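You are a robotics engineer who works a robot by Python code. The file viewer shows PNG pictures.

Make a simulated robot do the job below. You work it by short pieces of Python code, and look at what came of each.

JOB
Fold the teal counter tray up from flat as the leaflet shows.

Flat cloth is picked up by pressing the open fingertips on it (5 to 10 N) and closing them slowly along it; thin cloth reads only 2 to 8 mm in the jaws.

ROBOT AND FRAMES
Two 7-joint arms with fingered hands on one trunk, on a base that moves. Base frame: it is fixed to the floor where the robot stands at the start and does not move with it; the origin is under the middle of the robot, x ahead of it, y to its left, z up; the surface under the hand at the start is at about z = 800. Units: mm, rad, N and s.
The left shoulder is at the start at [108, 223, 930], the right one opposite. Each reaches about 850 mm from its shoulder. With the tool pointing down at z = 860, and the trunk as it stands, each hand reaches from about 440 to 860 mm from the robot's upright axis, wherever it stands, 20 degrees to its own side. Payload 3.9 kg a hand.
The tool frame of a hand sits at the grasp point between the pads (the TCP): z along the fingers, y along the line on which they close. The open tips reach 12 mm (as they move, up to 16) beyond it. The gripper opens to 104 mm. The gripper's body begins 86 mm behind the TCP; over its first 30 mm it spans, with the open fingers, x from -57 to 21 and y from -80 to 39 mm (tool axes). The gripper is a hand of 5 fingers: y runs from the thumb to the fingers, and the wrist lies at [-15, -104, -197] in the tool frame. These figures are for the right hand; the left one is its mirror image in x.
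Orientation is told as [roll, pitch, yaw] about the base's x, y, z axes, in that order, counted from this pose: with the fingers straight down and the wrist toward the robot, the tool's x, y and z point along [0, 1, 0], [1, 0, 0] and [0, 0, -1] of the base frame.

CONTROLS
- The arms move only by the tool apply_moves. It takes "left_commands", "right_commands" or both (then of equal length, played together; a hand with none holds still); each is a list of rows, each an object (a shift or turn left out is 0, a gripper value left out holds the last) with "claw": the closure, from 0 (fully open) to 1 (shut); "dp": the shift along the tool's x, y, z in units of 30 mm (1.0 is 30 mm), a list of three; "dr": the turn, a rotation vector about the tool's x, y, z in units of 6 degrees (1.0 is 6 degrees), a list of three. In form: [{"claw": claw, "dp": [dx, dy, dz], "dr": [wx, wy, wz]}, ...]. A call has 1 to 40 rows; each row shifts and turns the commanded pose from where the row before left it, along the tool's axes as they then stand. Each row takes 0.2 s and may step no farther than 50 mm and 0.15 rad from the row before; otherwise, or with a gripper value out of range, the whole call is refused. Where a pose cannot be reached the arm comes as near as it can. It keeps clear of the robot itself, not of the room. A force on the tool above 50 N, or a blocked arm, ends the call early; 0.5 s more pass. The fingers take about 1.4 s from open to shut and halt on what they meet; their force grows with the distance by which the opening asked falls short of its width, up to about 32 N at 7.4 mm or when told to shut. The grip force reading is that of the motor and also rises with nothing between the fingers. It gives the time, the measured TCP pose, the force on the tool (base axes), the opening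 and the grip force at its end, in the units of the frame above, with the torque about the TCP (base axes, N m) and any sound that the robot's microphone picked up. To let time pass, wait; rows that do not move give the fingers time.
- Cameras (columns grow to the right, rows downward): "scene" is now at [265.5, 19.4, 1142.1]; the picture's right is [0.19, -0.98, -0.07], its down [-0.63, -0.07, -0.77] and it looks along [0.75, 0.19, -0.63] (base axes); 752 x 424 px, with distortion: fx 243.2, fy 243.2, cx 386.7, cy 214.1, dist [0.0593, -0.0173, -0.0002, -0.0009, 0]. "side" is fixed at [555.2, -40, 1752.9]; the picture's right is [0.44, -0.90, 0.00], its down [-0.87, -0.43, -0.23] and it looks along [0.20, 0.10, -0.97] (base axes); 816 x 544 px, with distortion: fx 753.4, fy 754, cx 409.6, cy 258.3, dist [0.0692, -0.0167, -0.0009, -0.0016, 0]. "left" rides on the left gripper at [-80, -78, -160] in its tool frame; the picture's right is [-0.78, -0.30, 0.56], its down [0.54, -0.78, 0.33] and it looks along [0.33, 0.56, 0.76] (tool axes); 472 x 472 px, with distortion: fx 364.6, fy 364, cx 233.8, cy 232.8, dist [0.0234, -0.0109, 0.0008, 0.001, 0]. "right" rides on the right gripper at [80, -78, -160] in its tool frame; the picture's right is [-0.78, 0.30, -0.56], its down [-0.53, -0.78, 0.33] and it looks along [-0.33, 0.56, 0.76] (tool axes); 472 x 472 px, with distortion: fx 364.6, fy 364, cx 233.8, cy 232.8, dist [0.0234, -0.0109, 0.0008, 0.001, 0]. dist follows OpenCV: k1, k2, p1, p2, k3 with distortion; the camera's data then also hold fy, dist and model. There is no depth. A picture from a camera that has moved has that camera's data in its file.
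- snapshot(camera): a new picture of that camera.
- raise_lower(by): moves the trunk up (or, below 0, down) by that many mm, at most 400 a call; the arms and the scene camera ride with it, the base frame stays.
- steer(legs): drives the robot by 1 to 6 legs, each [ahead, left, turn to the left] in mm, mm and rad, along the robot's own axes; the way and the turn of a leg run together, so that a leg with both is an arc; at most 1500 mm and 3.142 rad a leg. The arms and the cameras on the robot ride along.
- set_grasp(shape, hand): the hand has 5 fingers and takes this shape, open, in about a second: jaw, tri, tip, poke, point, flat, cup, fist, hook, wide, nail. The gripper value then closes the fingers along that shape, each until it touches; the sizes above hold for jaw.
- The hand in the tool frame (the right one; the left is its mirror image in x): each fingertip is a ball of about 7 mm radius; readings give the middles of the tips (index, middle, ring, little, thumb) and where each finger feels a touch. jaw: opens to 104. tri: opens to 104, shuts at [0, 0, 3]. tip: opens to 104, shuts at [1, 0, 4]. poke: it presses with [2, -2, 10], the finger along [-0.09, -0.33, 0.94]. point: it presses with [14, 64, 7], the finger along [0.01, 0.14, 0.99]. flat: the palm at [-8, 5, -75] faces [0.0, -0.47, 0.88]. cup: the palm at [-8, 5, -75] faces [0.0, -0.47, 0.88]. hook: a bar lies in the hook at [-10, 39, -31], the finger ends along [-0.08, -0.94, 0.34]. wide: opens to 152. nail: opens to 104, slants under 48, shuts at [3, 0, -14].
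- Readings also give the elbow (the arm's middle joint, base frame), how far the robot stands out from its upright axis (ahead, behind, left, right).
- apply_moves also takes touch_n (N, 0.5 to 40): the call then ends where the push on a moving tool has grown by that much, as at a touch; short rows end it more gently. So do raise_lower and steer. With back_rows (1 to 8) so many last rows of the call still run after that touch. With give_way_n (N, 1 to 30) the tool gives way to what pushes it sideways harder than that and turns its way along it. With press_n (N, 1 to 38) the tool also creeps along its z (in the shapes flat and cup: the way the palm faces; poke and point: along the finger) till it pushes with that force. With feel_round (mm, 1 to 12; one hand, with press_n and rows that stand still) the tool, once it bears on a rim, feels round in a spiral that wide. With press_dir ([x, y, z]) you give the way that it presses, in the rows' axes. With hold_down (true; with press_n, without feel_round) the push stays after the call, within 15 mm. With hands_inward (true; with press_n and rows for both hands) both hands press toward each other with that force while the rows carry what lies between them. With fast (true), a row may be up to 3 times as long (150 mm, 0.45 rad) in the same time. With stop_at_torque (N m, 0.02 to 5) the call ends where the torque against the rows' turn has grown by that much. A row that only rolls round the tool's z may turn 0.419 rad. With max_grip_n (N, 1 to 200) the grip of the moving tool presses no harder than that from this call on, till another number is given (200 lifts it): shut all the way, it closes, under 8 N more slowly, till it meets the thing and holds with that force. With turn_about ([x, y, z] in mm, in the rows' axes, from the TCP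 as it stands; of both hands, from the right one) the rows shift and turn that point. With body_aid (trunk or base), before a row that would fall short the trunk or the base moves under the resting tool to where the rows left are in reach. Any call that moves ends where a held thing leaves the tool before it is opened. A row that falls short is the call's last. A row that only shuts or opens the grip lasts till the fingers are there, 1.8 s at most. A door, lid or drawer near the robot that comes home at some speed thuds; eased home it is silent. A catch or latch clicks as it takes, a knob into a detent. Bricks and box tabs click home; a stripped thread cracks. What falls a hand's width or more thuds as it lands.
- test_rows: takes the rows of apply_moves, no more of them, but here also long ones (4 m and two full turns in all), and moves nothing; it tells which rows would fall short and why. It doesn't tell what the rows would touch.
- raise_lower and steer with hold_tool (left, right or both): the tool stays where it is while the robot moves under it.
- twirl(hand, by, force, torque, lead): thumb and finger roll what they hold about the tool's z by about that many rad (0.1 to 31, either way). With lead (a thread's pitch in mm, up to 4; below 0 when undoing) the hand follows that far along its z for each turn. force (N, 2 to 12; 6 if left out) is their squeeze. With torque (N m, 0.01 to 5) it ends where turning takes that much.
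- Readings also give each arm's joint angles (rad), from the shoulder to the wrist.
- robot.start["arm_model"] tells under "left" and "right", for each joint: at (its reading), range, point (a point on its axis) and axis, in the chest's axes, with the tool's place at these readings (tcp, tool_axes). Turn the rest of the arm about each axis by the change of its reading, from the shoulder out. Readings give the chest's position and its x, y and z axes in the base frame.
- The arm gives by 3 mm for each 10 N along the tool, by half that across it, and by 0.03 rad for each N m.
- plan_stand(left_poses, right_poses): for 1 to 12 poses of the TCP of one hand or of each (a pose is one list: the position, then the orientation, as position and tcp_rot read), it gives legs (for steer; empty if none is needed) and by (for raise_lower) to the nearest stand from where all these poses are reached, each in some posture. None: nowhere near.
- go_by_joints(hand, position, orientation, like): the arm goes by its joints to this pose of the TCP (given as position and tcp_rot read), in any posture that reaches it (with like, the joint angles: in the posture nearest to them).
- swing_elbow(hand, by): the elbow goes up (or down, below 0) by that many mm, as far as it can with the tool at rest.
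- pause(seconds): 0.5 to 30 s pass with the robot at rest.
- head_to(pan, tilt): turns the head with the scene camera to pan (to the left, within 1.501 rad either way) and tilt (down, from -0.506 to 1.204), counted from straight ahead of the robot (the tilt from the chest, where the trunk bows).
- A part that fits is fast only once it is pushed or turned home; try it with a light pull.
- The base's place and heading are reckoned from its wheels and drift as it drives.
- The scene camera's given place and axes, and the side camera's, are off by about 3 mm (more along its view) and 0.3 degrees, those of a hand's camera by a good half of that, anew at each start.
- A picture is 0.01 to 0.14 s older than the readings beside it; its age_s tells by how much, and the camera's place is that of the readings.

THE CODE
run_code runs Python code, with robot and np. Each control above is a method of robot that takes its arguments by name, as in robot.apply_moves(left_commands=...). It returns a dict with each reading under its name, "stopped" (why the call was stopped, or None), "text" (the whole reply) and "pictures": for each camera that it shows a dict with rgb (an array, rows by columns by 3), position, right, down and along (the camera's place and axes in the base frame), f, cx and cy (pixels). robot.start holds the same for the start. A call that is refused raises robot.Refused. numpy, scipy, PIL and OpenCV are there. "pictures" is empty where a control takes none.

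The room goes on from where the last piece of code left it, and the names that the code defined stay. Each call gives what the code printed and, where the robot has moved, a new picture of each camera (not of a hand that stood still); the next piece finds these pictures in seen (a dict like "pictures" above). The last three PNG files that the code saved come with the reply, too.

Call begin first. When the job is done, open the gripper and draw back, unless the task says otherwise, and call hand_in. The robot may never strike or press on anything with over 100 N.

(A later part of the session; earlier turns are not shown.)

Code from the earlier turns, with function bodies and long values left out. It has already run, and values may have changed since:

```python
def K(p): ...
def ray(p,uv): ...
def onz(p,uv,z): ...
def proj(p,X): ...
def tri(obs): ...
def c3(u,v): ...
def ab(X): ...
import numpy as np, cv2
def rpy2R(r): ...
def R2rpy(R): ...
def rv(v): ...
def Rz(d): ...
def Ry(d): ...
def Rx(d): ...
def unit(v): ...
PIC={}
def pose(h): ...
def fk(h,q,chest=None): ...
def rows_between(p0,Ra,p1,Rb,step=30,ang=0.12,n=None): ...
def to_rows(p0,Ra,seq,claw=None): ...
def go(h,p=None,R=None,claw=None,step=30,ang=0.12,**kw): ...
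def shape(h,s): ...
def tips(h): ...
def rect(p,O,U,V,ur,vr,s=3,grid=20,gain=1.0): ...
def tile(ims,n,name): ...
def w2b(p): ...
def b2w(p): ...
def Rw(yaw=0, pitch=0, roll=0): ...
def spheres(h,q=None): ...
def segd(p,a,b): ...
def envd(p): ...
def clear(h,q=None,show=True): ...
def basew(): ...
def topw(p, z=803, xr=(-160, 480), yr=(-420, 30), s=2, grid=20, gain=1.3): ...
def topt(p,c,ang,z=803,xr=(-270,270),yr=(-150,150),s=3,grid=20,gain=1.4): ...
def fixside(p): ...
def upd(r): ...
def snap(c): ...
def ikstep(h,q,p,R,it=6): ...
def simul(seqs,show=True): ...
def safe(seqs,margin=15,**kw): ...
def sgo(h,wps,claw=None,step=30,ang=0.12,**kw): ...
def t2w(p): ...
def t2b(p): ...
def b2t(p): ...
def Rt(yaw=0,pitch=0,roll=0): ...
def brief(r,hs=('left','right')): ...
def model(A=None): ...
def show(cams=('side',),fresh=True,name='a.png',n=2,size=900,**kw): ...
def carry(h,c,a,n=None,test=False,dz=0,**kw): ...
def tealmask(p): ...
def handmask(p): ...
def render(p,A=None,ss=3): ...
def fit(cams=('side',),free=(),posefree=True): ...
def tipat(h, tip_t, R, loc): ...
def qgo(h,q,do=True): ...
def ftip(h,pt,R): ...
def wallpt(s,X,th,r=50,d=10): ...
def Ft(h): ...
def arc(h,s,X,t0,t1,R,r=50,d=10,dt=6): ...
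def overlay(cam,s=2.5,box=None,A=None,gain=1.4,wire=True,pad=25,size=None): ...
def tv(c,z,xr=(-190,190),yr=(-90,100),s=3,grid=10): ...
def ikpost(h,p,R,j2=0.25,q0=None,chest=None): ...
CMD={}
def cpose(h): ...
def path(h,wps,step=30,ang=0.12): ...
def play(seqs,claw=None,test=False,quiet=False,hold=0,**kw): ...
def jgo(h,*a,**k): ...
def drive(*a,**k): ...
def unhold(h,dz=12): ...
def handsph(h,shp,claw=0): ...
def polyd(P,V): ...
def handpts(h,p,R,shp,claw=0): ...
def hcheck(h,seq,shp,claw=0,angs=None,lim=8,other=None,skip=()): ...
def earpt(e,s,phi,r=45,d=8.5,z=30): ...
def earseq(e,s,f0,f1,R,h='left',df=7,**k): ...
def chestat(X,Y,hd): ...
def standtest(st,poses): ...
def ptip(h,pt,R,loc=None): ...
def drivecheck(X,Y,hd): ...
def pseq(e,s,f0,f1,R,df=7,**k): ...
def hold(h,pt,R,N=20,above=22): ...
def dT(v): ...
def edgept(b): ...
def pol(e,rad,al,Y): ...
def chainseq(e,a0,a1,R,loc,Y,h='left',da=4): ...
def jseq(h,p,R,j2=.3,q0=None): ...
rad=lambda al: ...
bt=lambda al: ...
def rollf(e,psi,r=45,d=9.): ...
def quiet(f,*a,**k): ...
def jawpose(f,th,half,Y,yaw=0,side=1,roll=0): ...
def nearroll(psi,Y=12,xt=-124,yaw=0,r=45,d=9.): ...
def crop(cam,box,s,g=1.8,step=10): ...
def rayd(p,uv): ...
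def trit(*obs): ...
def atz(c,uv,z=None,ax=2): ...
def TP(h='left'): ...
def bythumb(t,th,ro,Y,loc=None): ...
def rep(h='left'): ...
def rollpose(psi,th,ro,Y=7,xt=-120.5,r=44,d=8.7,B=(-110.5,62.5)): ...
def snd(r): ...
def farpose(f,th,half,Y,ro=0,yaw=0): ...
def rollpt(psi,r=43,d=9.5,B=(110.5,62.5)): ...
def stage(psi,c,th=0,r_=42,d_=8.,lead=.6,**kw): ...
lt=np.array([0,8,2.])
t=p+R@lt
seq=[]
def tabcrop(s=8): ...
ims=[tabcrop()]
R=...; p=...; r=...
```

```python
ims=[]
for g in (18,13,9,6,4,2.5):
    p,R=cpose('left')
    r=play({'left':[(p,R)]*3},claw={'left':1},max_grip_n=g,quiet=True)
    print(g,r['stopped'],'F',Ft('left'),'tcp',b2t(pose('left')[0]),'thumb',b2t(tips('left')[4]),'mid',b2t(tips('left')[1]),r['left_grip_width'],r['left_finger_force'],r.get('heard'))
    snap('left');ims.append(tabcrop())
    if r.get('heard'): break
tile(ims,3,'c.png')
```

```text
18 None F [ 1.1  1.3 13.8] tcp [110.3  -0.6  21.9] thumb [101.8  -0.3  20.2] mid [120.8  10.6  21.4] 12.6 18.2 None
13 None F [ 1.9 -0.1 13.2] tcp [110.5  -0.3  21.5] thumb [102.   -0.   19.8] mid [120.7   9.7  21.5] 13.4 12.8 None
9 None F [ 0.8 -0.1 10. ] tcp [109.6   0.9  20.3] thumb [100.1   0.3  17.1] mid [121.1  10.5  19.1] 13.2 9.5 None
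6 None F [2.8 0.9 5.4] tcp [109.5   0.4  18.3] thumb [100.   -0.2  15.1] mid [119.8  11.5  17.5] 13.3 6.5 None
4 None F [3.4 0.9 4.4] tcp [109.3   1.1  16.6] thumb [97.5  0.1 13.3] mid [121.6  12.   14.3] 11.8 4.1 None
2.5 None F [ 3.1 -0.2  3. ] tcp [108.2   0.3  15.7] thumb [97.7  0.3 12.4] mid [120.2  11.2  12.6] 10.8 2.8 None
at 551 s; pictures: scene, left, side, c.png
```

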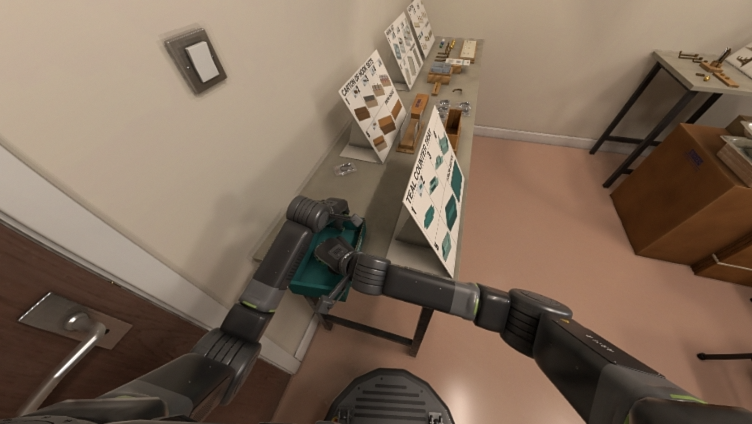

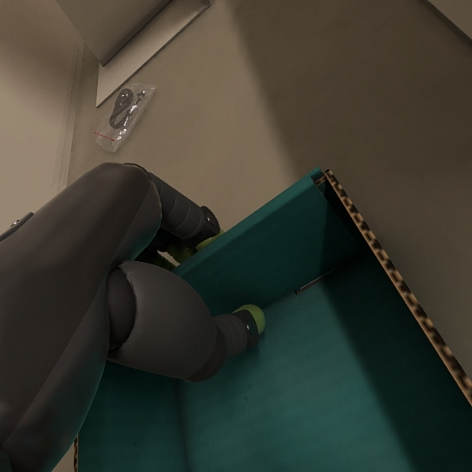

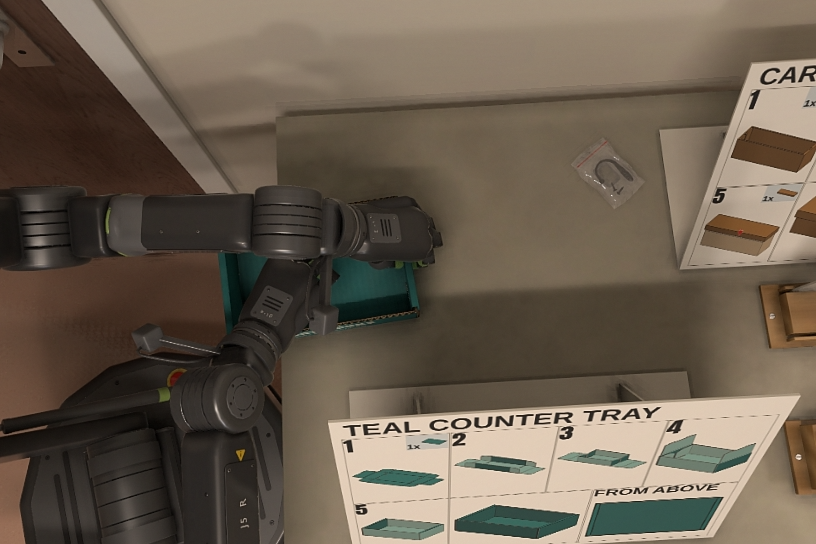

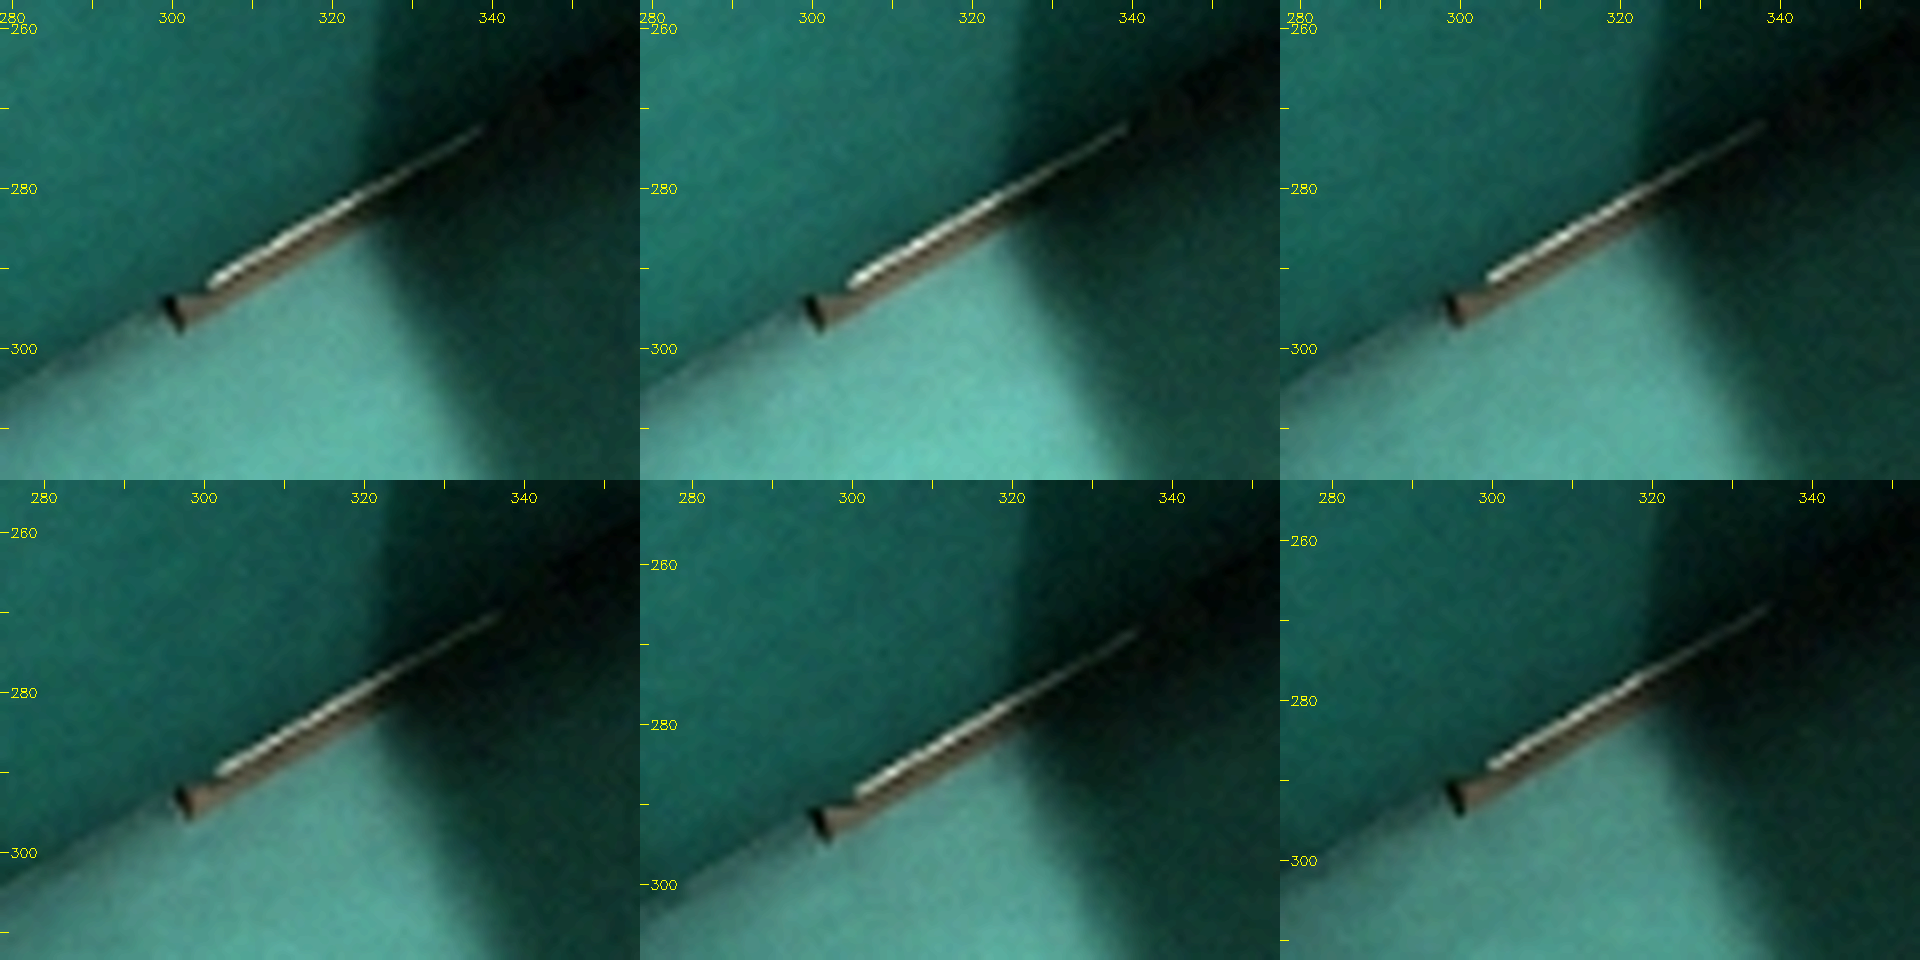

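```python
rep();print(Ft('right'),b2t(PIC['left']['position']))
tile([crop('left',(285,155,355,225),13,2.4),crop('left',(315,225,385,295),13,7)],2,'c.png')
```

```text
tips [[119.5, -5.4, 13.1], [120.2, 11.2, 12.6], [118.6, 28.6, 14.9], [119.0, 42.7, 28.8], [97.7, 0.3, 12.4]] F [ 3.1 -0.2  3. ] Fr [ 1.2  1.  14. ] w 10.8 tool y [ 11.1  11.6  10.1  11.4 -10.7]
[ 1.2  1.  14. ] [ 18.6 -78.6 169. ]
at 551 s; pictures: c.png
```

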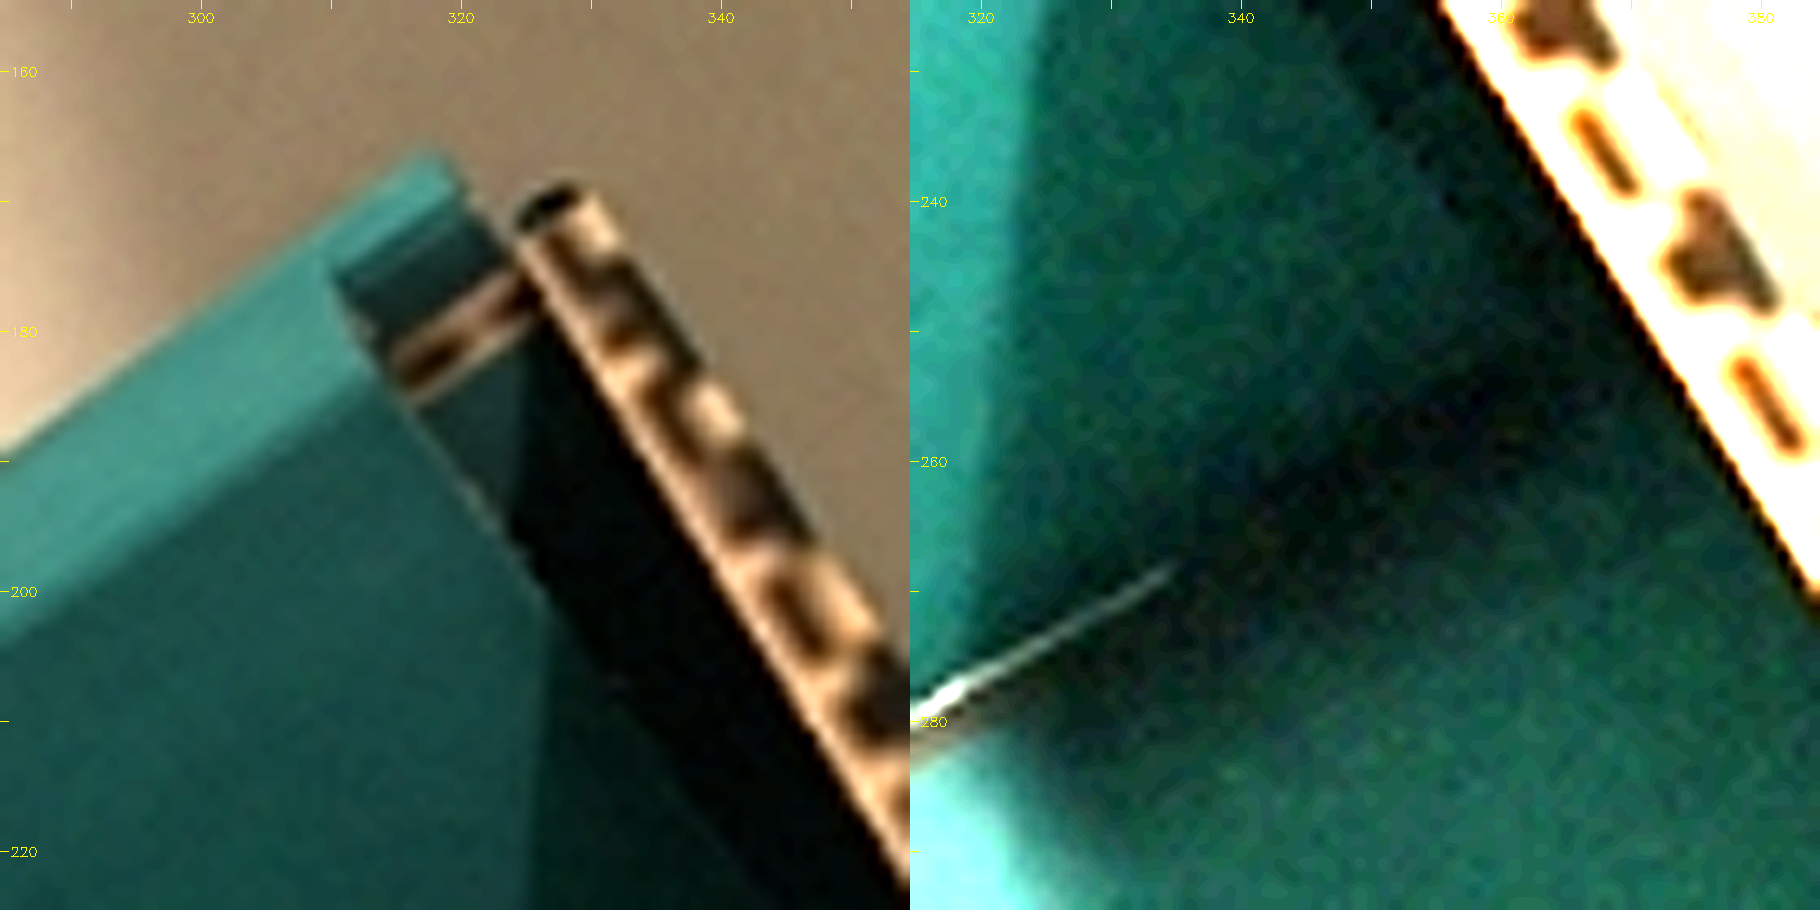

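```python
def byfinger(f,th,Y=10,loc=None,ro=0):
    R=Rt(0,th,ro);loc=TP()[1] if loc is None else loc
    return t2b([f[0],Y,f[1]])-R@loc,R
CMD.pop('left',None)
p,R=pose('left')
# lift 12 mm on the light grip first, then open with the fingers kept at the wall
loc=TP()[1].copy()
cs=[.88,.84,.79,.74,.69,.65]
seq=[byfinger((121.5,15+3*k),4-1.3*k,10,np.array([loc[0],7+52*(1-c),loc[2]])) for k,c in enumerate(cs)]
print([b2t(s[0]) for s in seq])
r=safe({'left':seq},margin=-10,claw={'left':cs},hold=2)
rep();snd(r)
seq=rows_between(*cpose('left'),*byfinger((121,54),-3),step=6)
r=safe({'left':seq},margin=0,touch_n=8)
rep();snd(r)
show(('side','left'),size=900,n=2,gain=1.9,wire=False)
```

```text
[array([108. ,  -1. ,  18.1]), array([106. ,  -1. ,  21.3]), array([103.5,  -1. ,  24.6]), array([101.,  -1.,  28.]), array([98.5, -1. , 31.5]), array([96.5, -1. , 35.1])]
sim n=6 err=0.1 {'l-handle': (73, 'elbow', 5), 'self': (1, 'wrist/palm', 0)} {'left': [0.5, 0.2, -0.3, 1.7, 0.2, -1.4, 0.3]}
t=552.9 stop=None
 l W=[ 158.8 -220.5  836.2] ypr=[ 5.5 -2.8 -0.1] F=[ 1.4  0.5 -0.6] w=39.4 gf=2.2 el=[-218. -173.  930.] idxT=[122.9  -6.2  27. ] clr={} touch=[None, None, [28.0, 19.7, 0.7], None, [0.5, -21.4, 7.2]]
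tips [[122.9, -6.2, 27.0], [122.5, 11.0, 27.0], [122.6, 28.0, 29.9], [123.6, 41.7, 43.0], [69.9, -0.1, 30.6]] F [ 1.5  0.3 -0.6] Fr [ 0.7  0.5 14.5] w 39.4 tool y [ 26.3  25.9  25.8  26.2 -26.8]
SOUND []
sim n=5 err=0.0 {'l-handle': (70, 'elbow', 4), 'l-leaf': (75, 'cam', 4), 'self': (19, 'wrist/palm', 0)} {'left': [0.5, 0.2, -0.3, 1.7, 0.3, -1.5, 0.3]}
t=554.4 stop=stopped in row 4 (left hand): the held thing left the tool; the commanded pose is now the measured one
 l W=[ 159.8 -220.9  849.1] ypr=[ 5.9 -2.9 -0.2] F=[ 0.3 -0.1  0.2] w=37.1 gf=0.1 el=[-214. -173.  933.] idxT=[123.8  -6.5  39.9] clr={} touch=[None, [10.8, 18.9, 4.0], None, None, None]
tips [[123.8, -6.5, 39.9], [123.1, 9.9, 40.0], [124.1, 27.1, 44.8], [125.2, 42.7, 56.6], [71.3, -1.7, 43.8]] F [ 0.2 -0.2  0.2] Fr [ 1.2 -0.  12.2] w 37.1 tool y [ 26.3  25.7  26.6  27.2 -26.3]
SOUND []
at 554 s; pictures: scene, left, side, a.png
```

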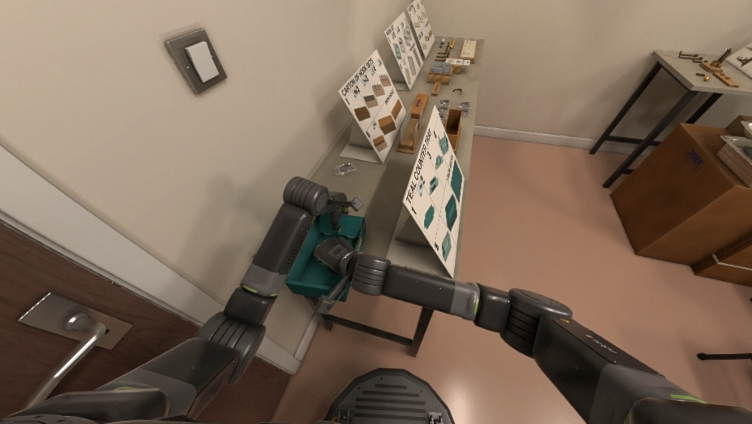

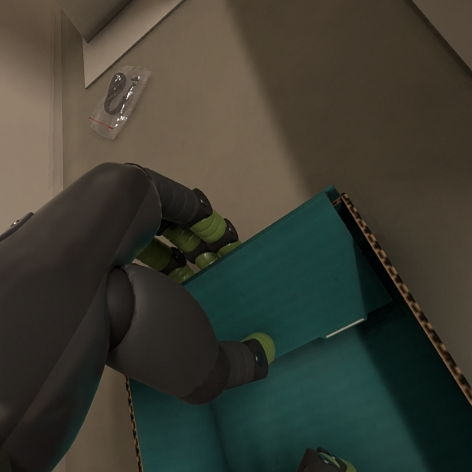

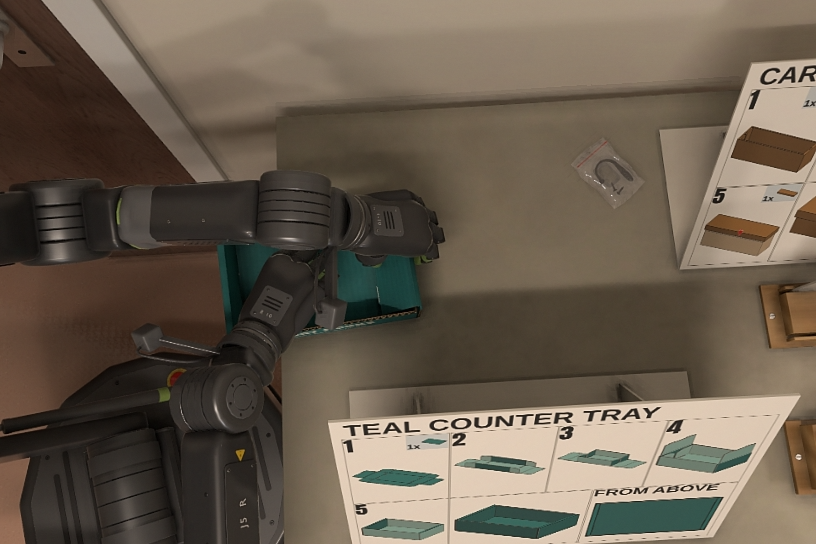

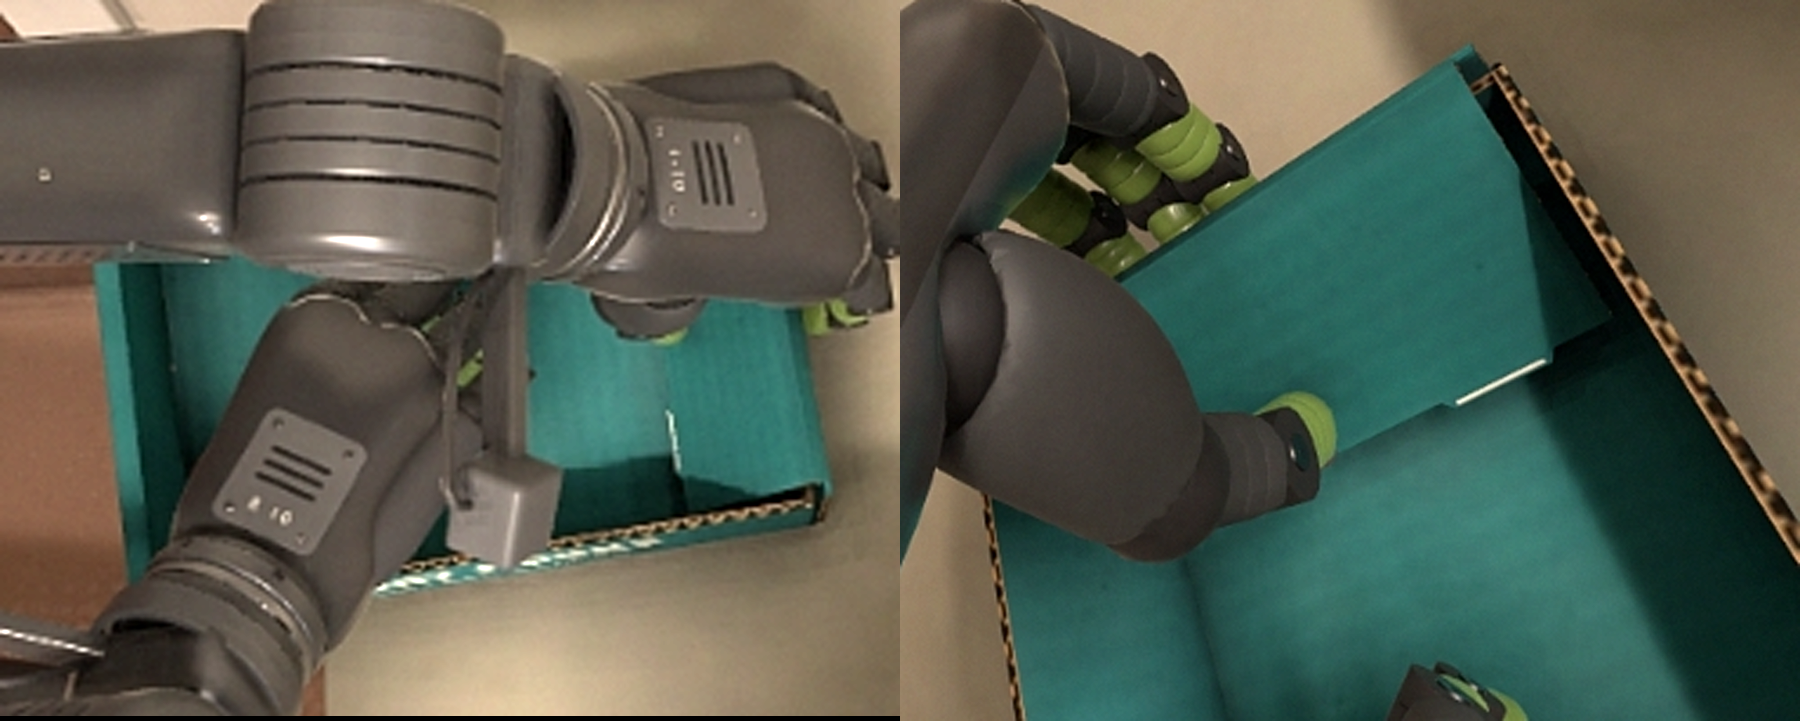

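```python
CMD.pop('left',None)
loc=TP()[1].copy()
wp=[(122,47),(121,54),(120.5,60),(119.5,65),(117.5,69),(114.5,72),(111,73.5)]
seq=[byfinger(f,-3,10,loc) for f in wp]
r=safe({'left':seq},margin=0,touch_n=10,max_grip_n=26,claw={'left':.65})
rep();snd(r)
show(('side','left'),size=900,n=2,gain=1.9,wire=False)
```

```text
sim n=7 err=0.1 {'l-handle': (67, 'elbow', 6), 'l-leaf': (72, 'cam', 6), 'self': (28, 'wrist/palm', 0)} {'left': [0.5, 0.3, -0.3, 1.8, 0.3, -1.6, 0.3]}
t=556.5 stop=None
 l W=[ 146.6 -221.8  882.9] ypr=[ 5.3 -2.9 -0.2] F=[1.  0.1 1.5] w=36.2 gf=0.1 el=[-208. -167.  937.] idxT=[109.1  -6.5  74.6] clr={'handle': (67, 'elbow')} touch=[[-9.8, 27.0, 11.7], None, None, None, None]
tips [[109.1, -6.5, 74.6], [108.3, 10.2, 74.5], [111.2, 27.2, 78.6], [112.5, 42.7, 90.4], [58.1, -1.1, 77.6]] F [1.  0.  1.5] Fr [ 0.8 -0.1 15.1] w 36.2 tool y [ 24.8  23.9  26.6  27.2 -26.3]
SOUND []
at 557 s; pictures: scene, right, left, side, a.png
```

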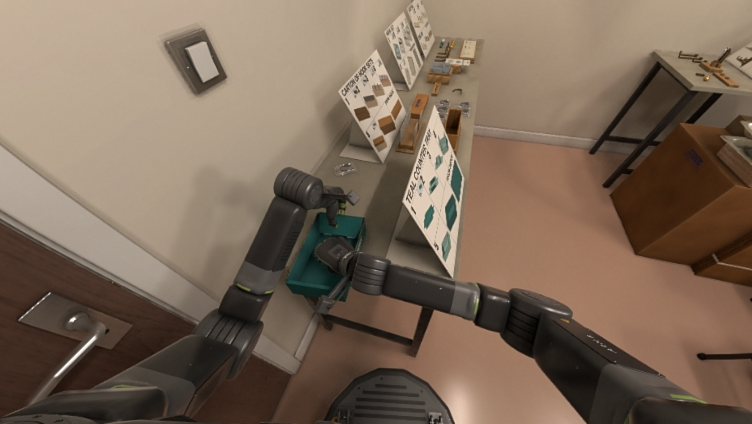

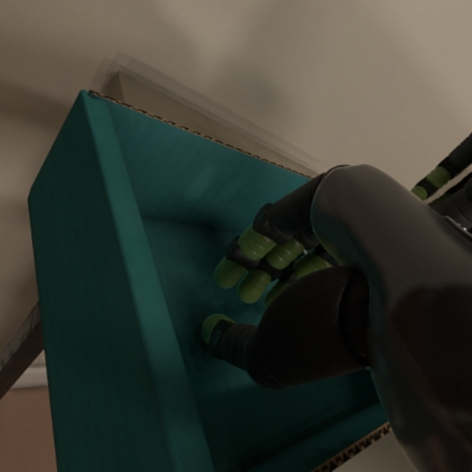

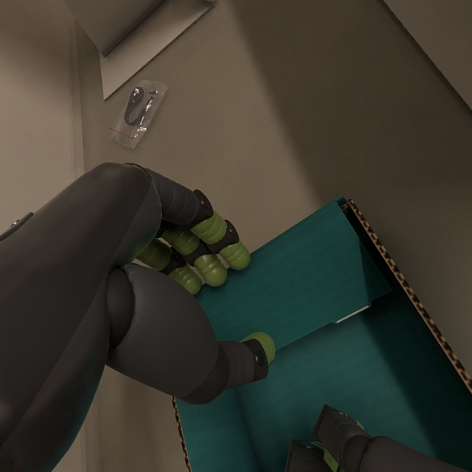

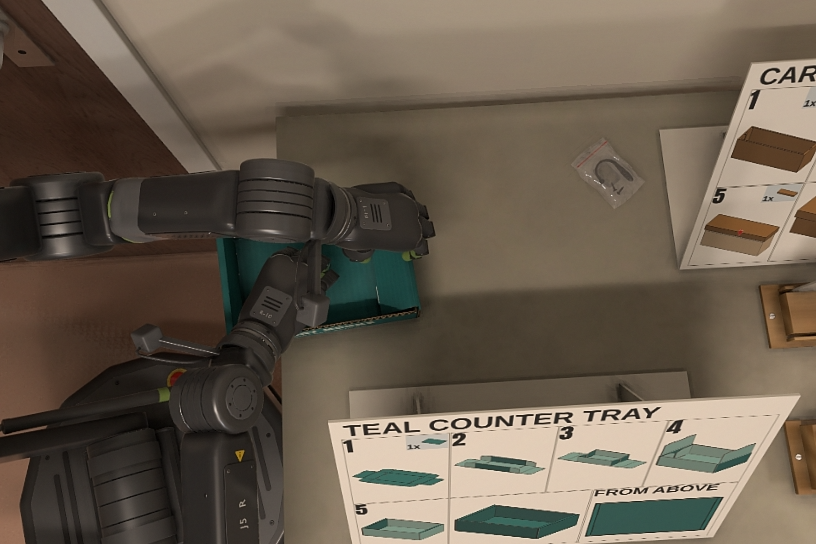

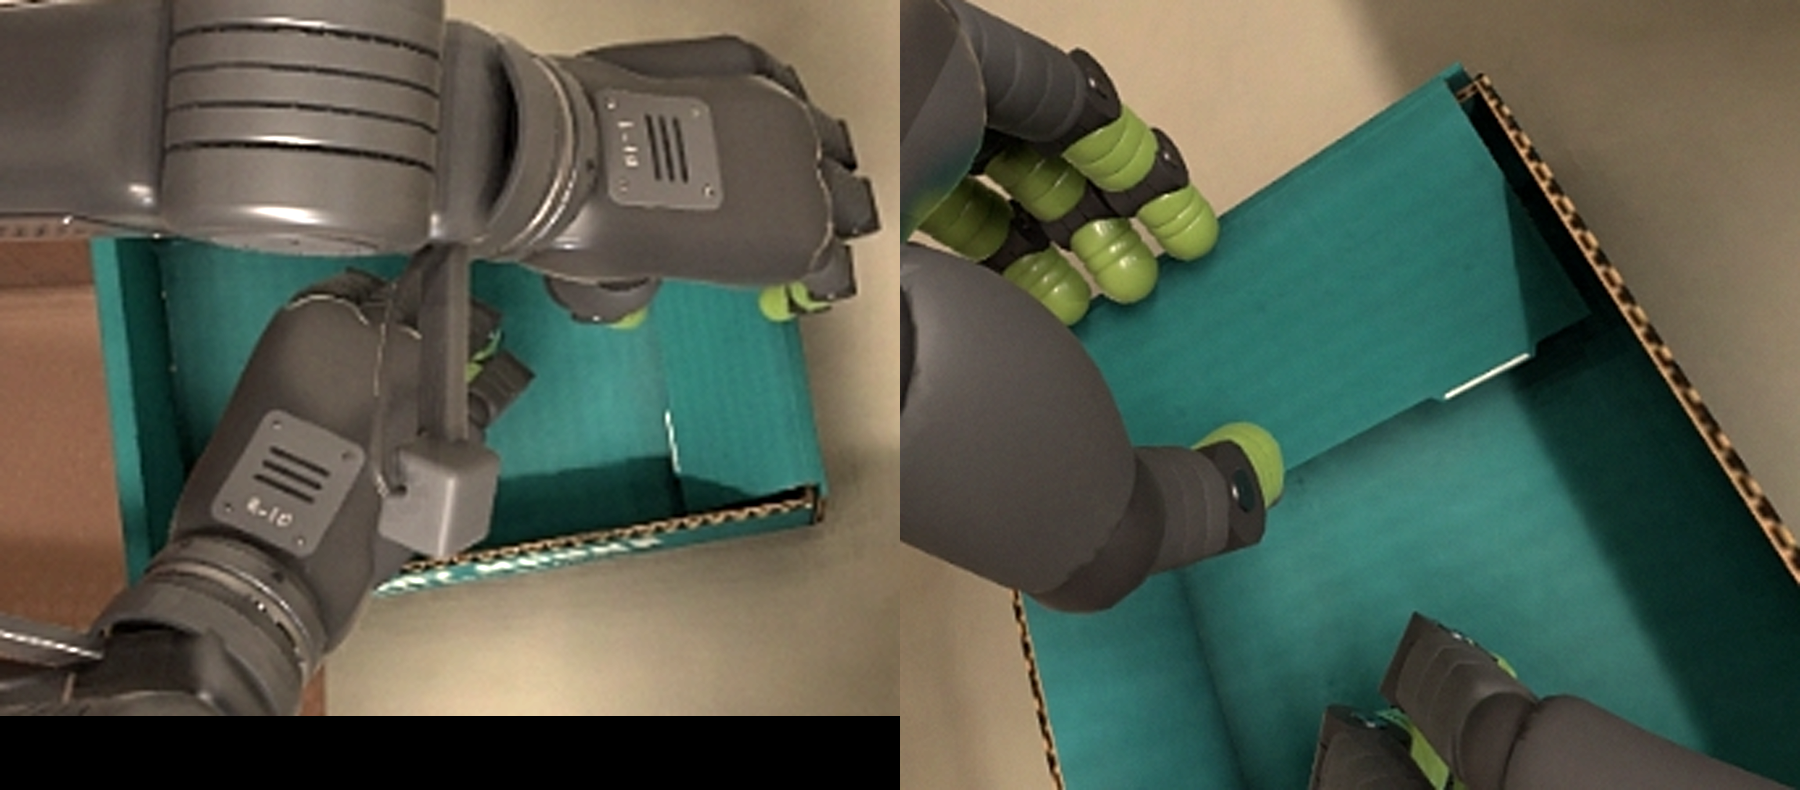

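```python
p,R=cpose('left')
r=play({'left':[(p+dT([-1.5*k,0,0]),R) for k in (1,2,3)]},touch_n=10,quiet=True);rep()
ims=[]
for k in range(6):
    p,R=cpose('left')
    r=play({'left':[(p+dT([0,0,-.7]),R),(p+dT([0,0,-1.4]),R)]},quiet=True)
    print(k,r['stopped'],'F',Ft('left'),'idx',b2t(tips('left')[0]),'mid',b2t(tips('left')[1]),r.get('left_touch'),r.get('heard'))
    snap('left');ims.append(crop('left',(210,170,420,350),3.1,2.2))
    if r.get('heard') or Ft('left')[2]>16: break
tile(ims,3,'c.png')
```

```text
tips [[106.9, -6.7, 74.6], [104.9, 11.7, 74.1], [106.6, 27.7, 79.0], [107.7, 43.2, 90.9], [53.5, -0.7, 77.9]] F [2.1 0.7 0.1] Fr [ 1.2 -0.4 14.2] w 37.0 tool y [ 27.2  25.2  26.6  27.2 -26.3]
0 None F [3.3 0.5 3.6] idx [106.   -7.1  74.6] mid [105.7  10.3  74.2] [[-9.8, 27.2, 12.5], None, None, None, None] None
1 None F [3.2 1.1 4.3] idx [105.   -7.8  74. ] mid [105.5  10.1  74.3] [[-10.2, 27.1, 12.3], None, None, None, None] None
2 None F [4.3 1.5 7.9] idx [106.   -6.5  73.2] mid [106.6  11.9  73.6] [[-11.0, 26.1, 12.3], None, None, None, None] None
3 None F [4.6 0.2 8. ] idx [105.9  -9.2  73.5] mid [106.7   8.9  72.3] [[-9.6, 25.9, 11.2], None, None, None, None] None
4 None F [2.4 0.4 9. ] idx [106.6  -9.2  73.7] mid [106.5   9.1  72.9] [[-9.9, 25.9, 12.3], None, None, None, None] None
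5 None F [ 3.7  2.1 10.4] idx [106.7  -9.4  72.9] mid [106.6   8.9  72. ] [[-9.0, 26.6, 11.8], None, None, None, None] None
at 563 s; pictures: scene, side, c.png
```

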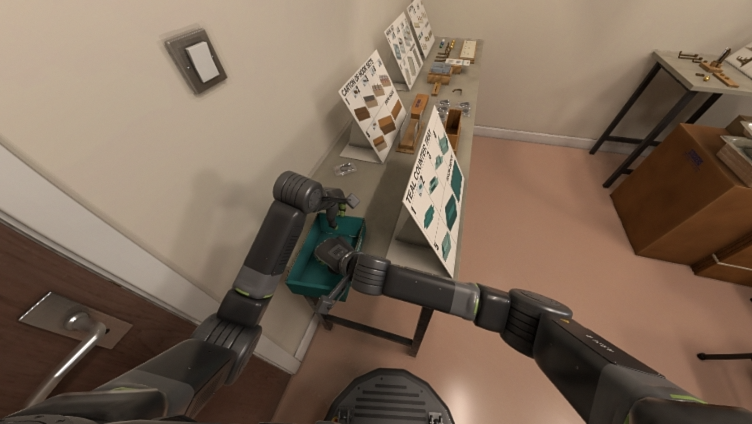

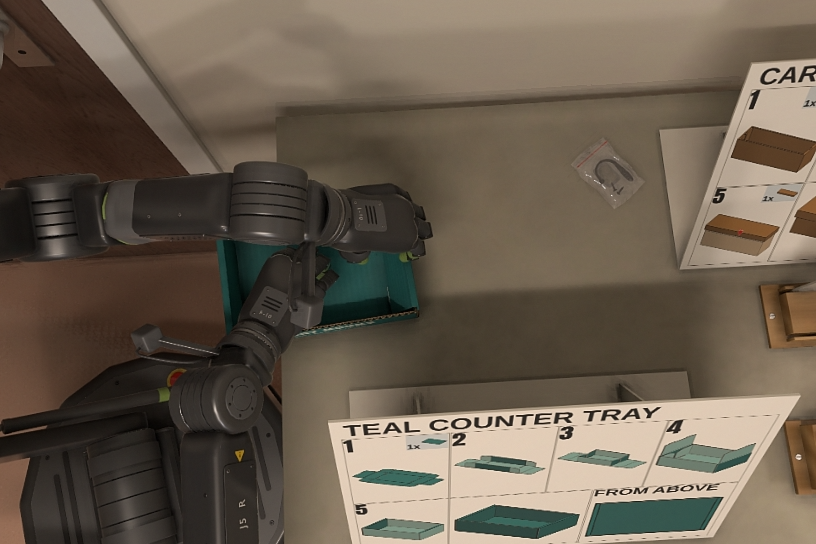

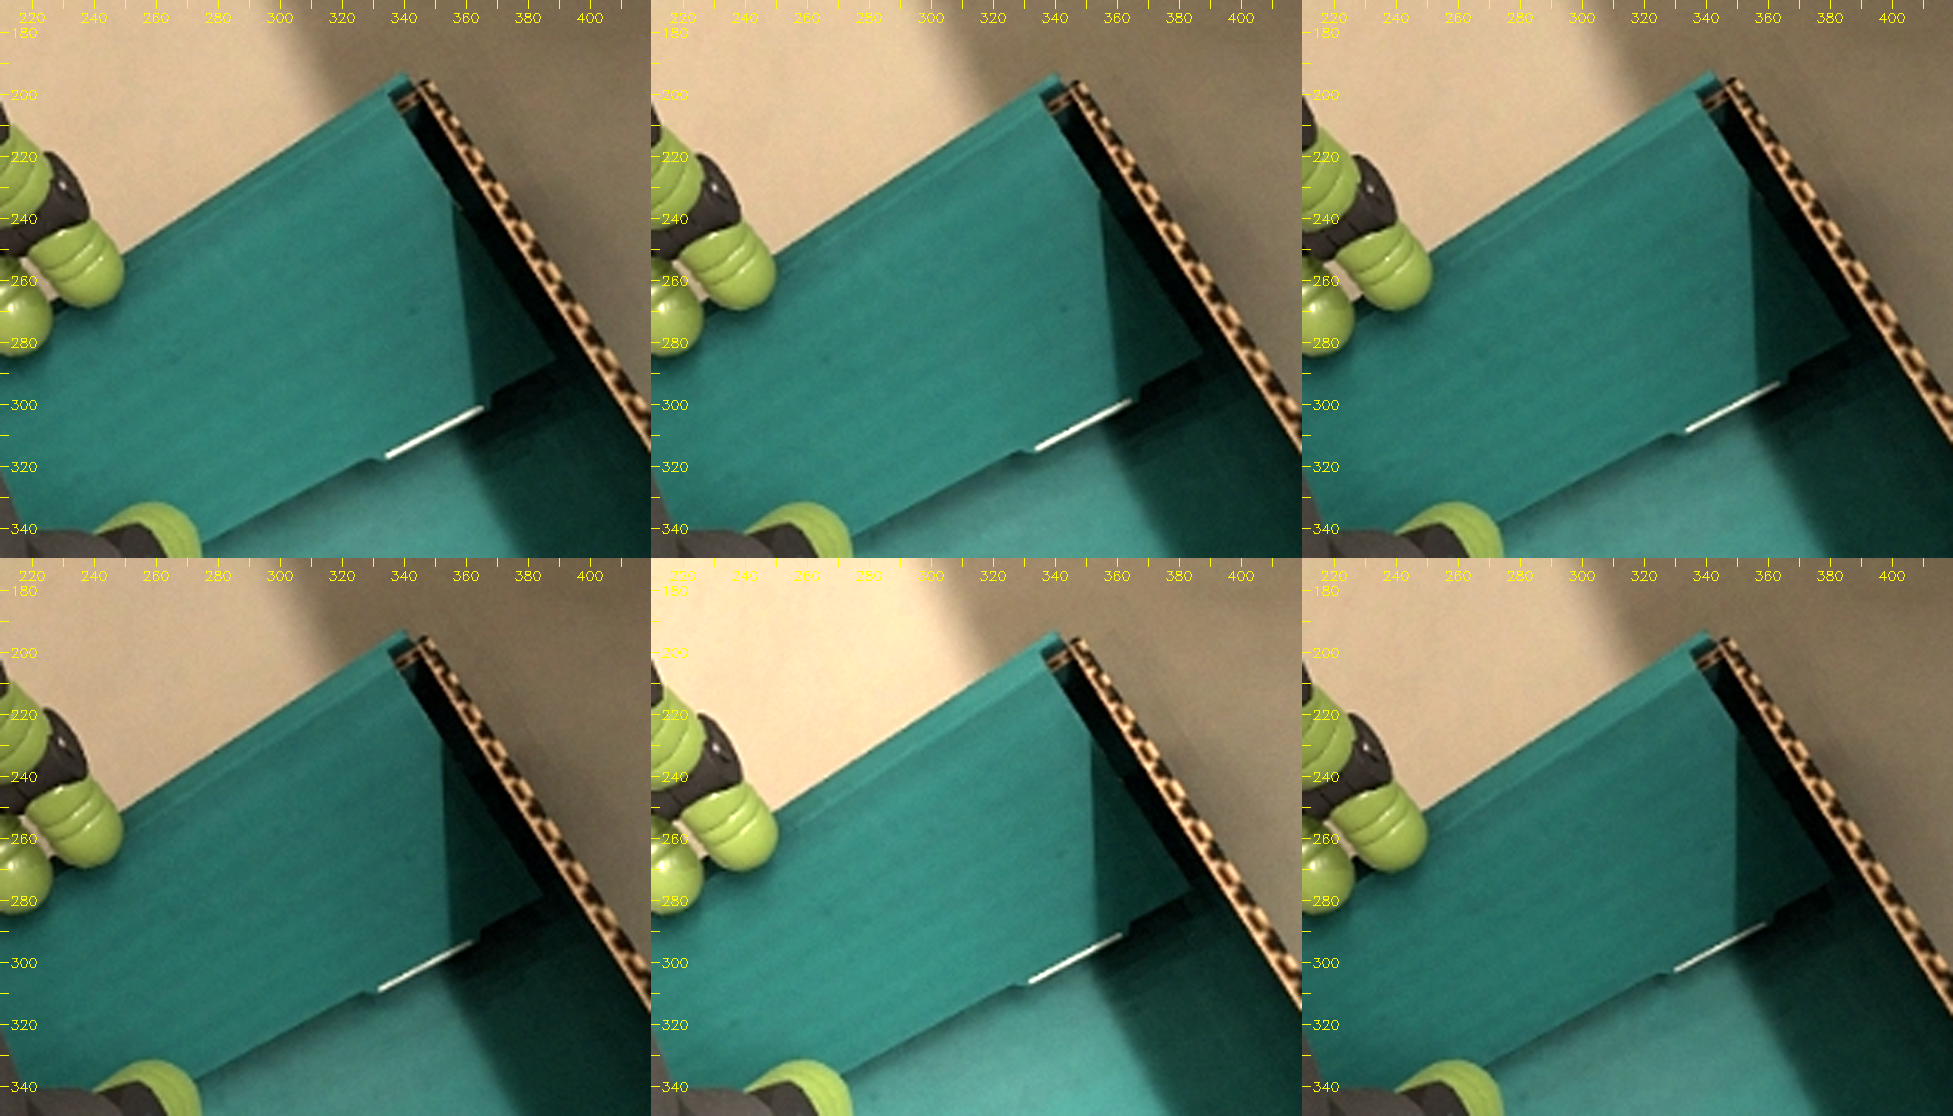

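```python
ims=[]
for k in range(6):
    p,R=cpose('left')
    r=play({'left':[(p+dT([0,0,-.7]),R),(p+dT([0,0,-1.4]),R)]},quiet=True)
    snap('left');ims.append(crop('left',(240,180,400,320),4,2.2))
    print(k,r['stopped'],'F',Ft('left'),'idx',b2t(tips('left')[0]),'mid',b2t(tips('left')[1]),r.get('left_touch'),r.get('heard'))
    if r.get('heard') or Ft('left')[2]>20: break
tile(ims,3,'c.png')
```

```text
0 None F [ 2.5  1.  11.5] idx [104.8  -6.8  71.3] mid [105.7  10.4  70.5] [[-9.2, 26.0, 11.6], None, None, None, None] None
1 None F [ 2.7  1.6 14. ] idx [105.   -6.7  71.2] mid [105.7  11.4  70.6] [[-10.0, 26.3, 12.7], None, None, None, None] None
2 None F [ 1.5  0.7 16.4] idx [105.4  -6.5  70.3] mid [106.1  11.   70.6] [[-10.4, 26.0, 12.1], None, None, None, None] None
3 None F [ 1.2  0.6 17.4] idx [104.   -6.4  73.2] mid [105.   11.1  71.4] [[-9.0, 25.4, 10.3], None, None, None, None] None
4 None F [ 1.1  0.6 20.7] idx [107.   -8.3  72. ] mid [106.9   9.8  71.6] [[-9.9, 25.8, 11.9], None, None, None, None] None
at 567 s; pictures: scene, side, c.png
```

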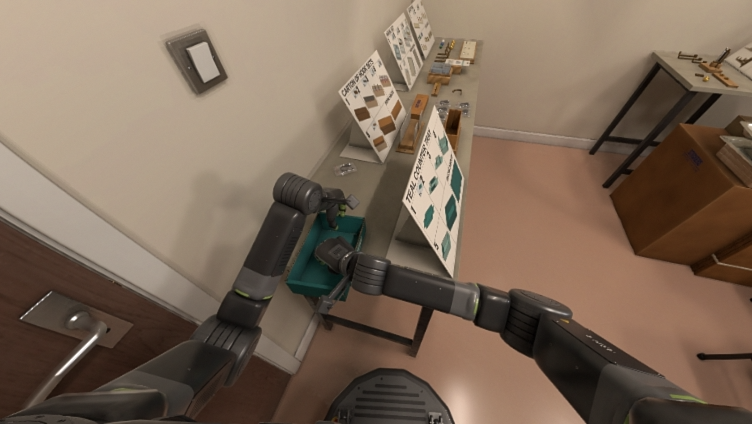

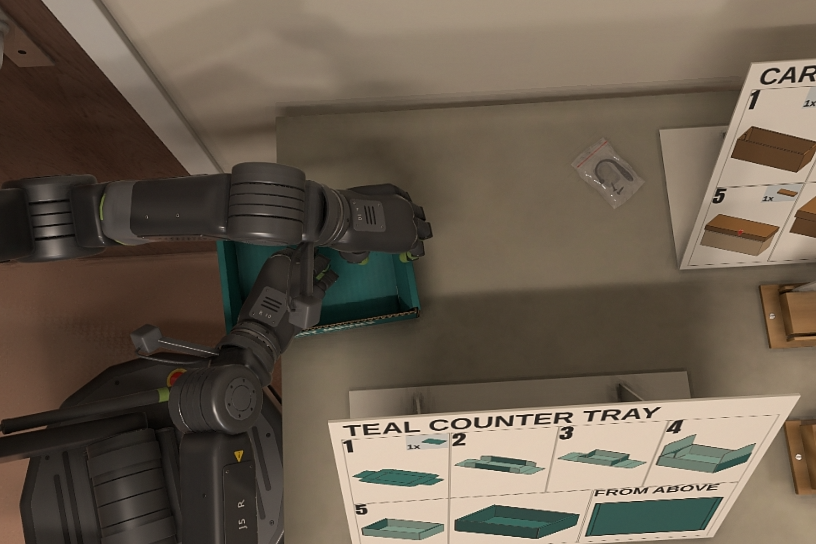

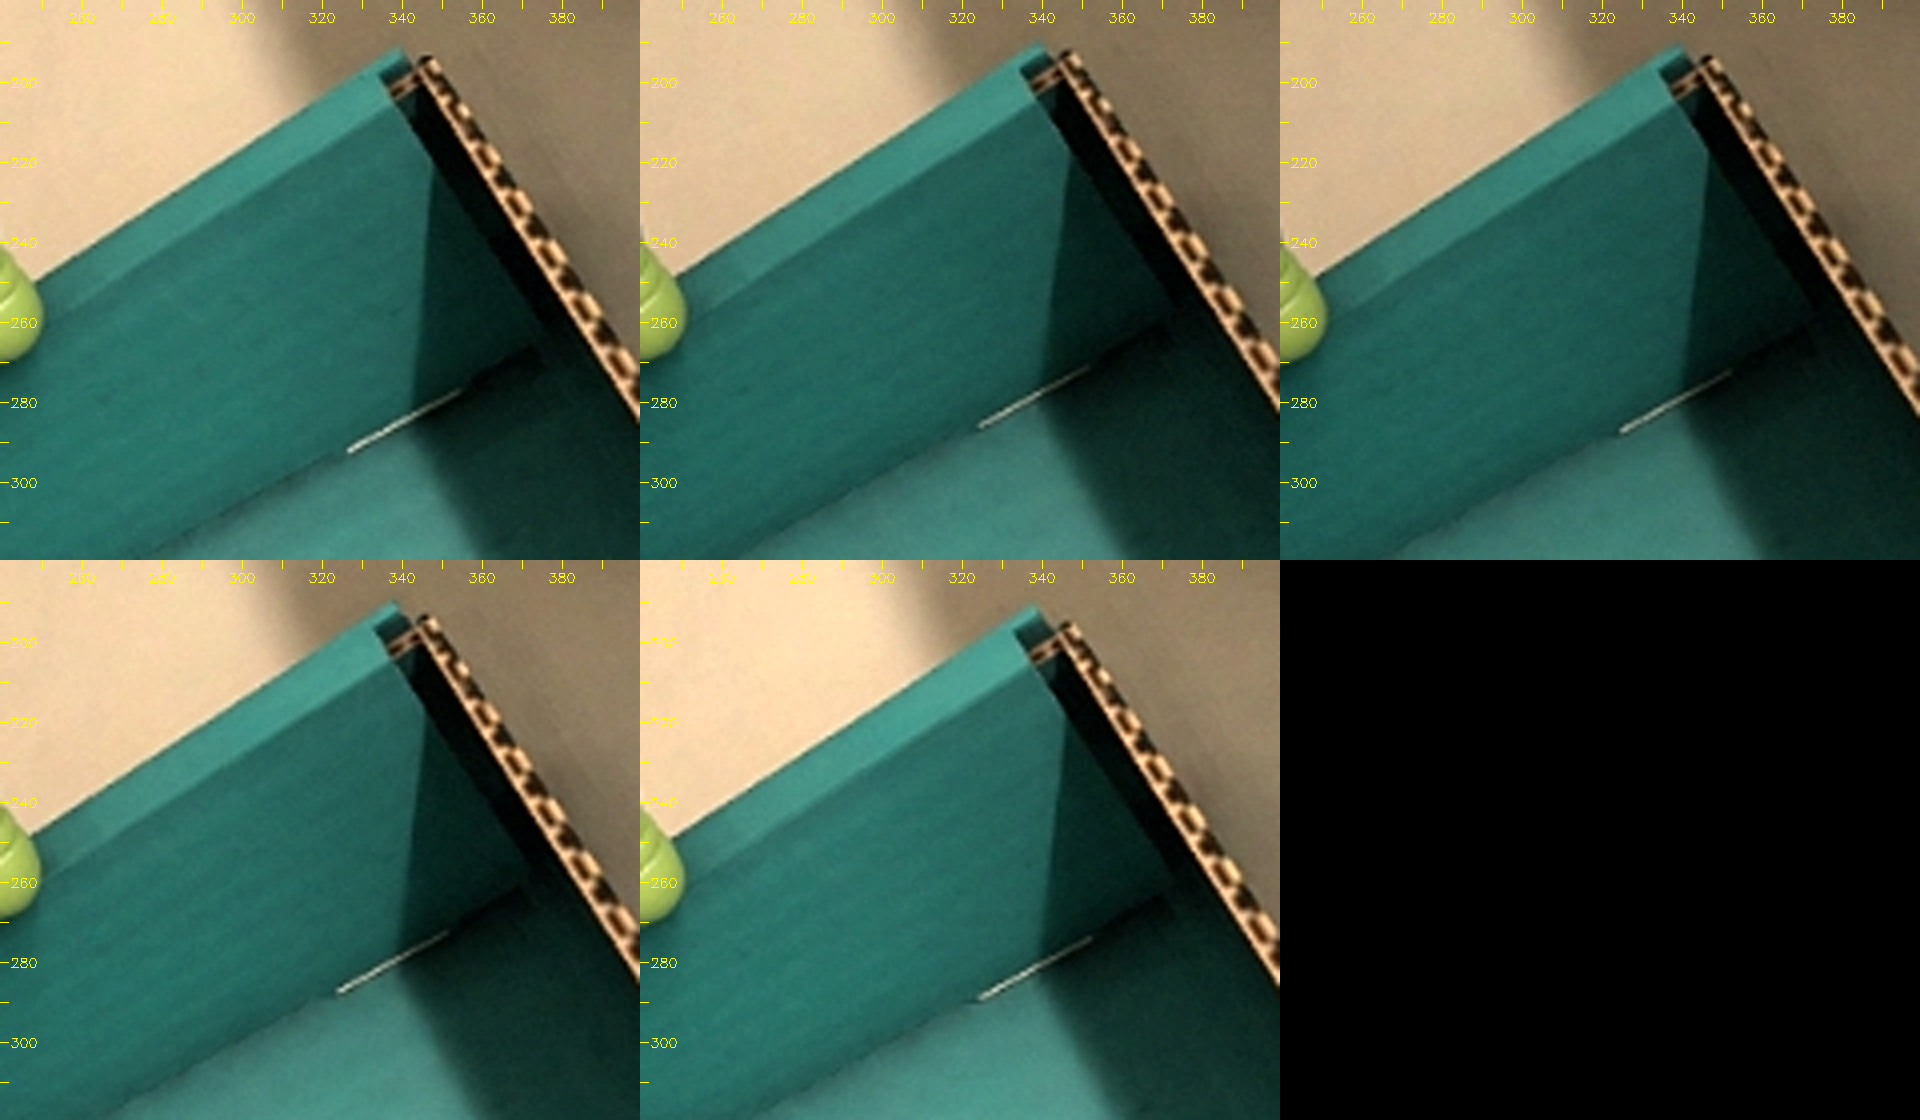

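```python
print(atz('left',(324.5,289),1),atz('left',(352,274),1),'slot px',proj(PIC['left'],np.array([t2b([104.5,-22,0]),t2b([104.5,-50,0])])))
print('panel top corner',atz('left',(338.5,206),-66.5,1),atz('left',(338.5,206),64),'wall top',atz('left',(338,191),65))
rep()
snap('side')
tile([crop('left',(270,180,400,310),7,2.6),crop('side',(350,240,440,330),10,2.4)],2,'c.png')
```

```text
[ 92.8 -26.5   1. ] [ 92.7 -47.4   1. ] slot px [[312.  278. ]
 [347.4 257.7]]
panel top corner [113.3 -66.5  50.6] [105.8 -67.4  64. ] wall top [113.1 -71.4  65. ]
tips [[107.0, -8.3, 72.0], [106.9, 9.8, 71.6], [108.4, 25.8, 76.5], [109.3, 41.5, 88.2], [55.4, -2.5, 74.0]] F [ 1.1  0.6 20.7] Fr [ 0.6  0.7 13. ] w 35.7 tool y [ 25.3  25.2  26.6  27.2 -26.3]
at 567 s; pictures: c.png
```

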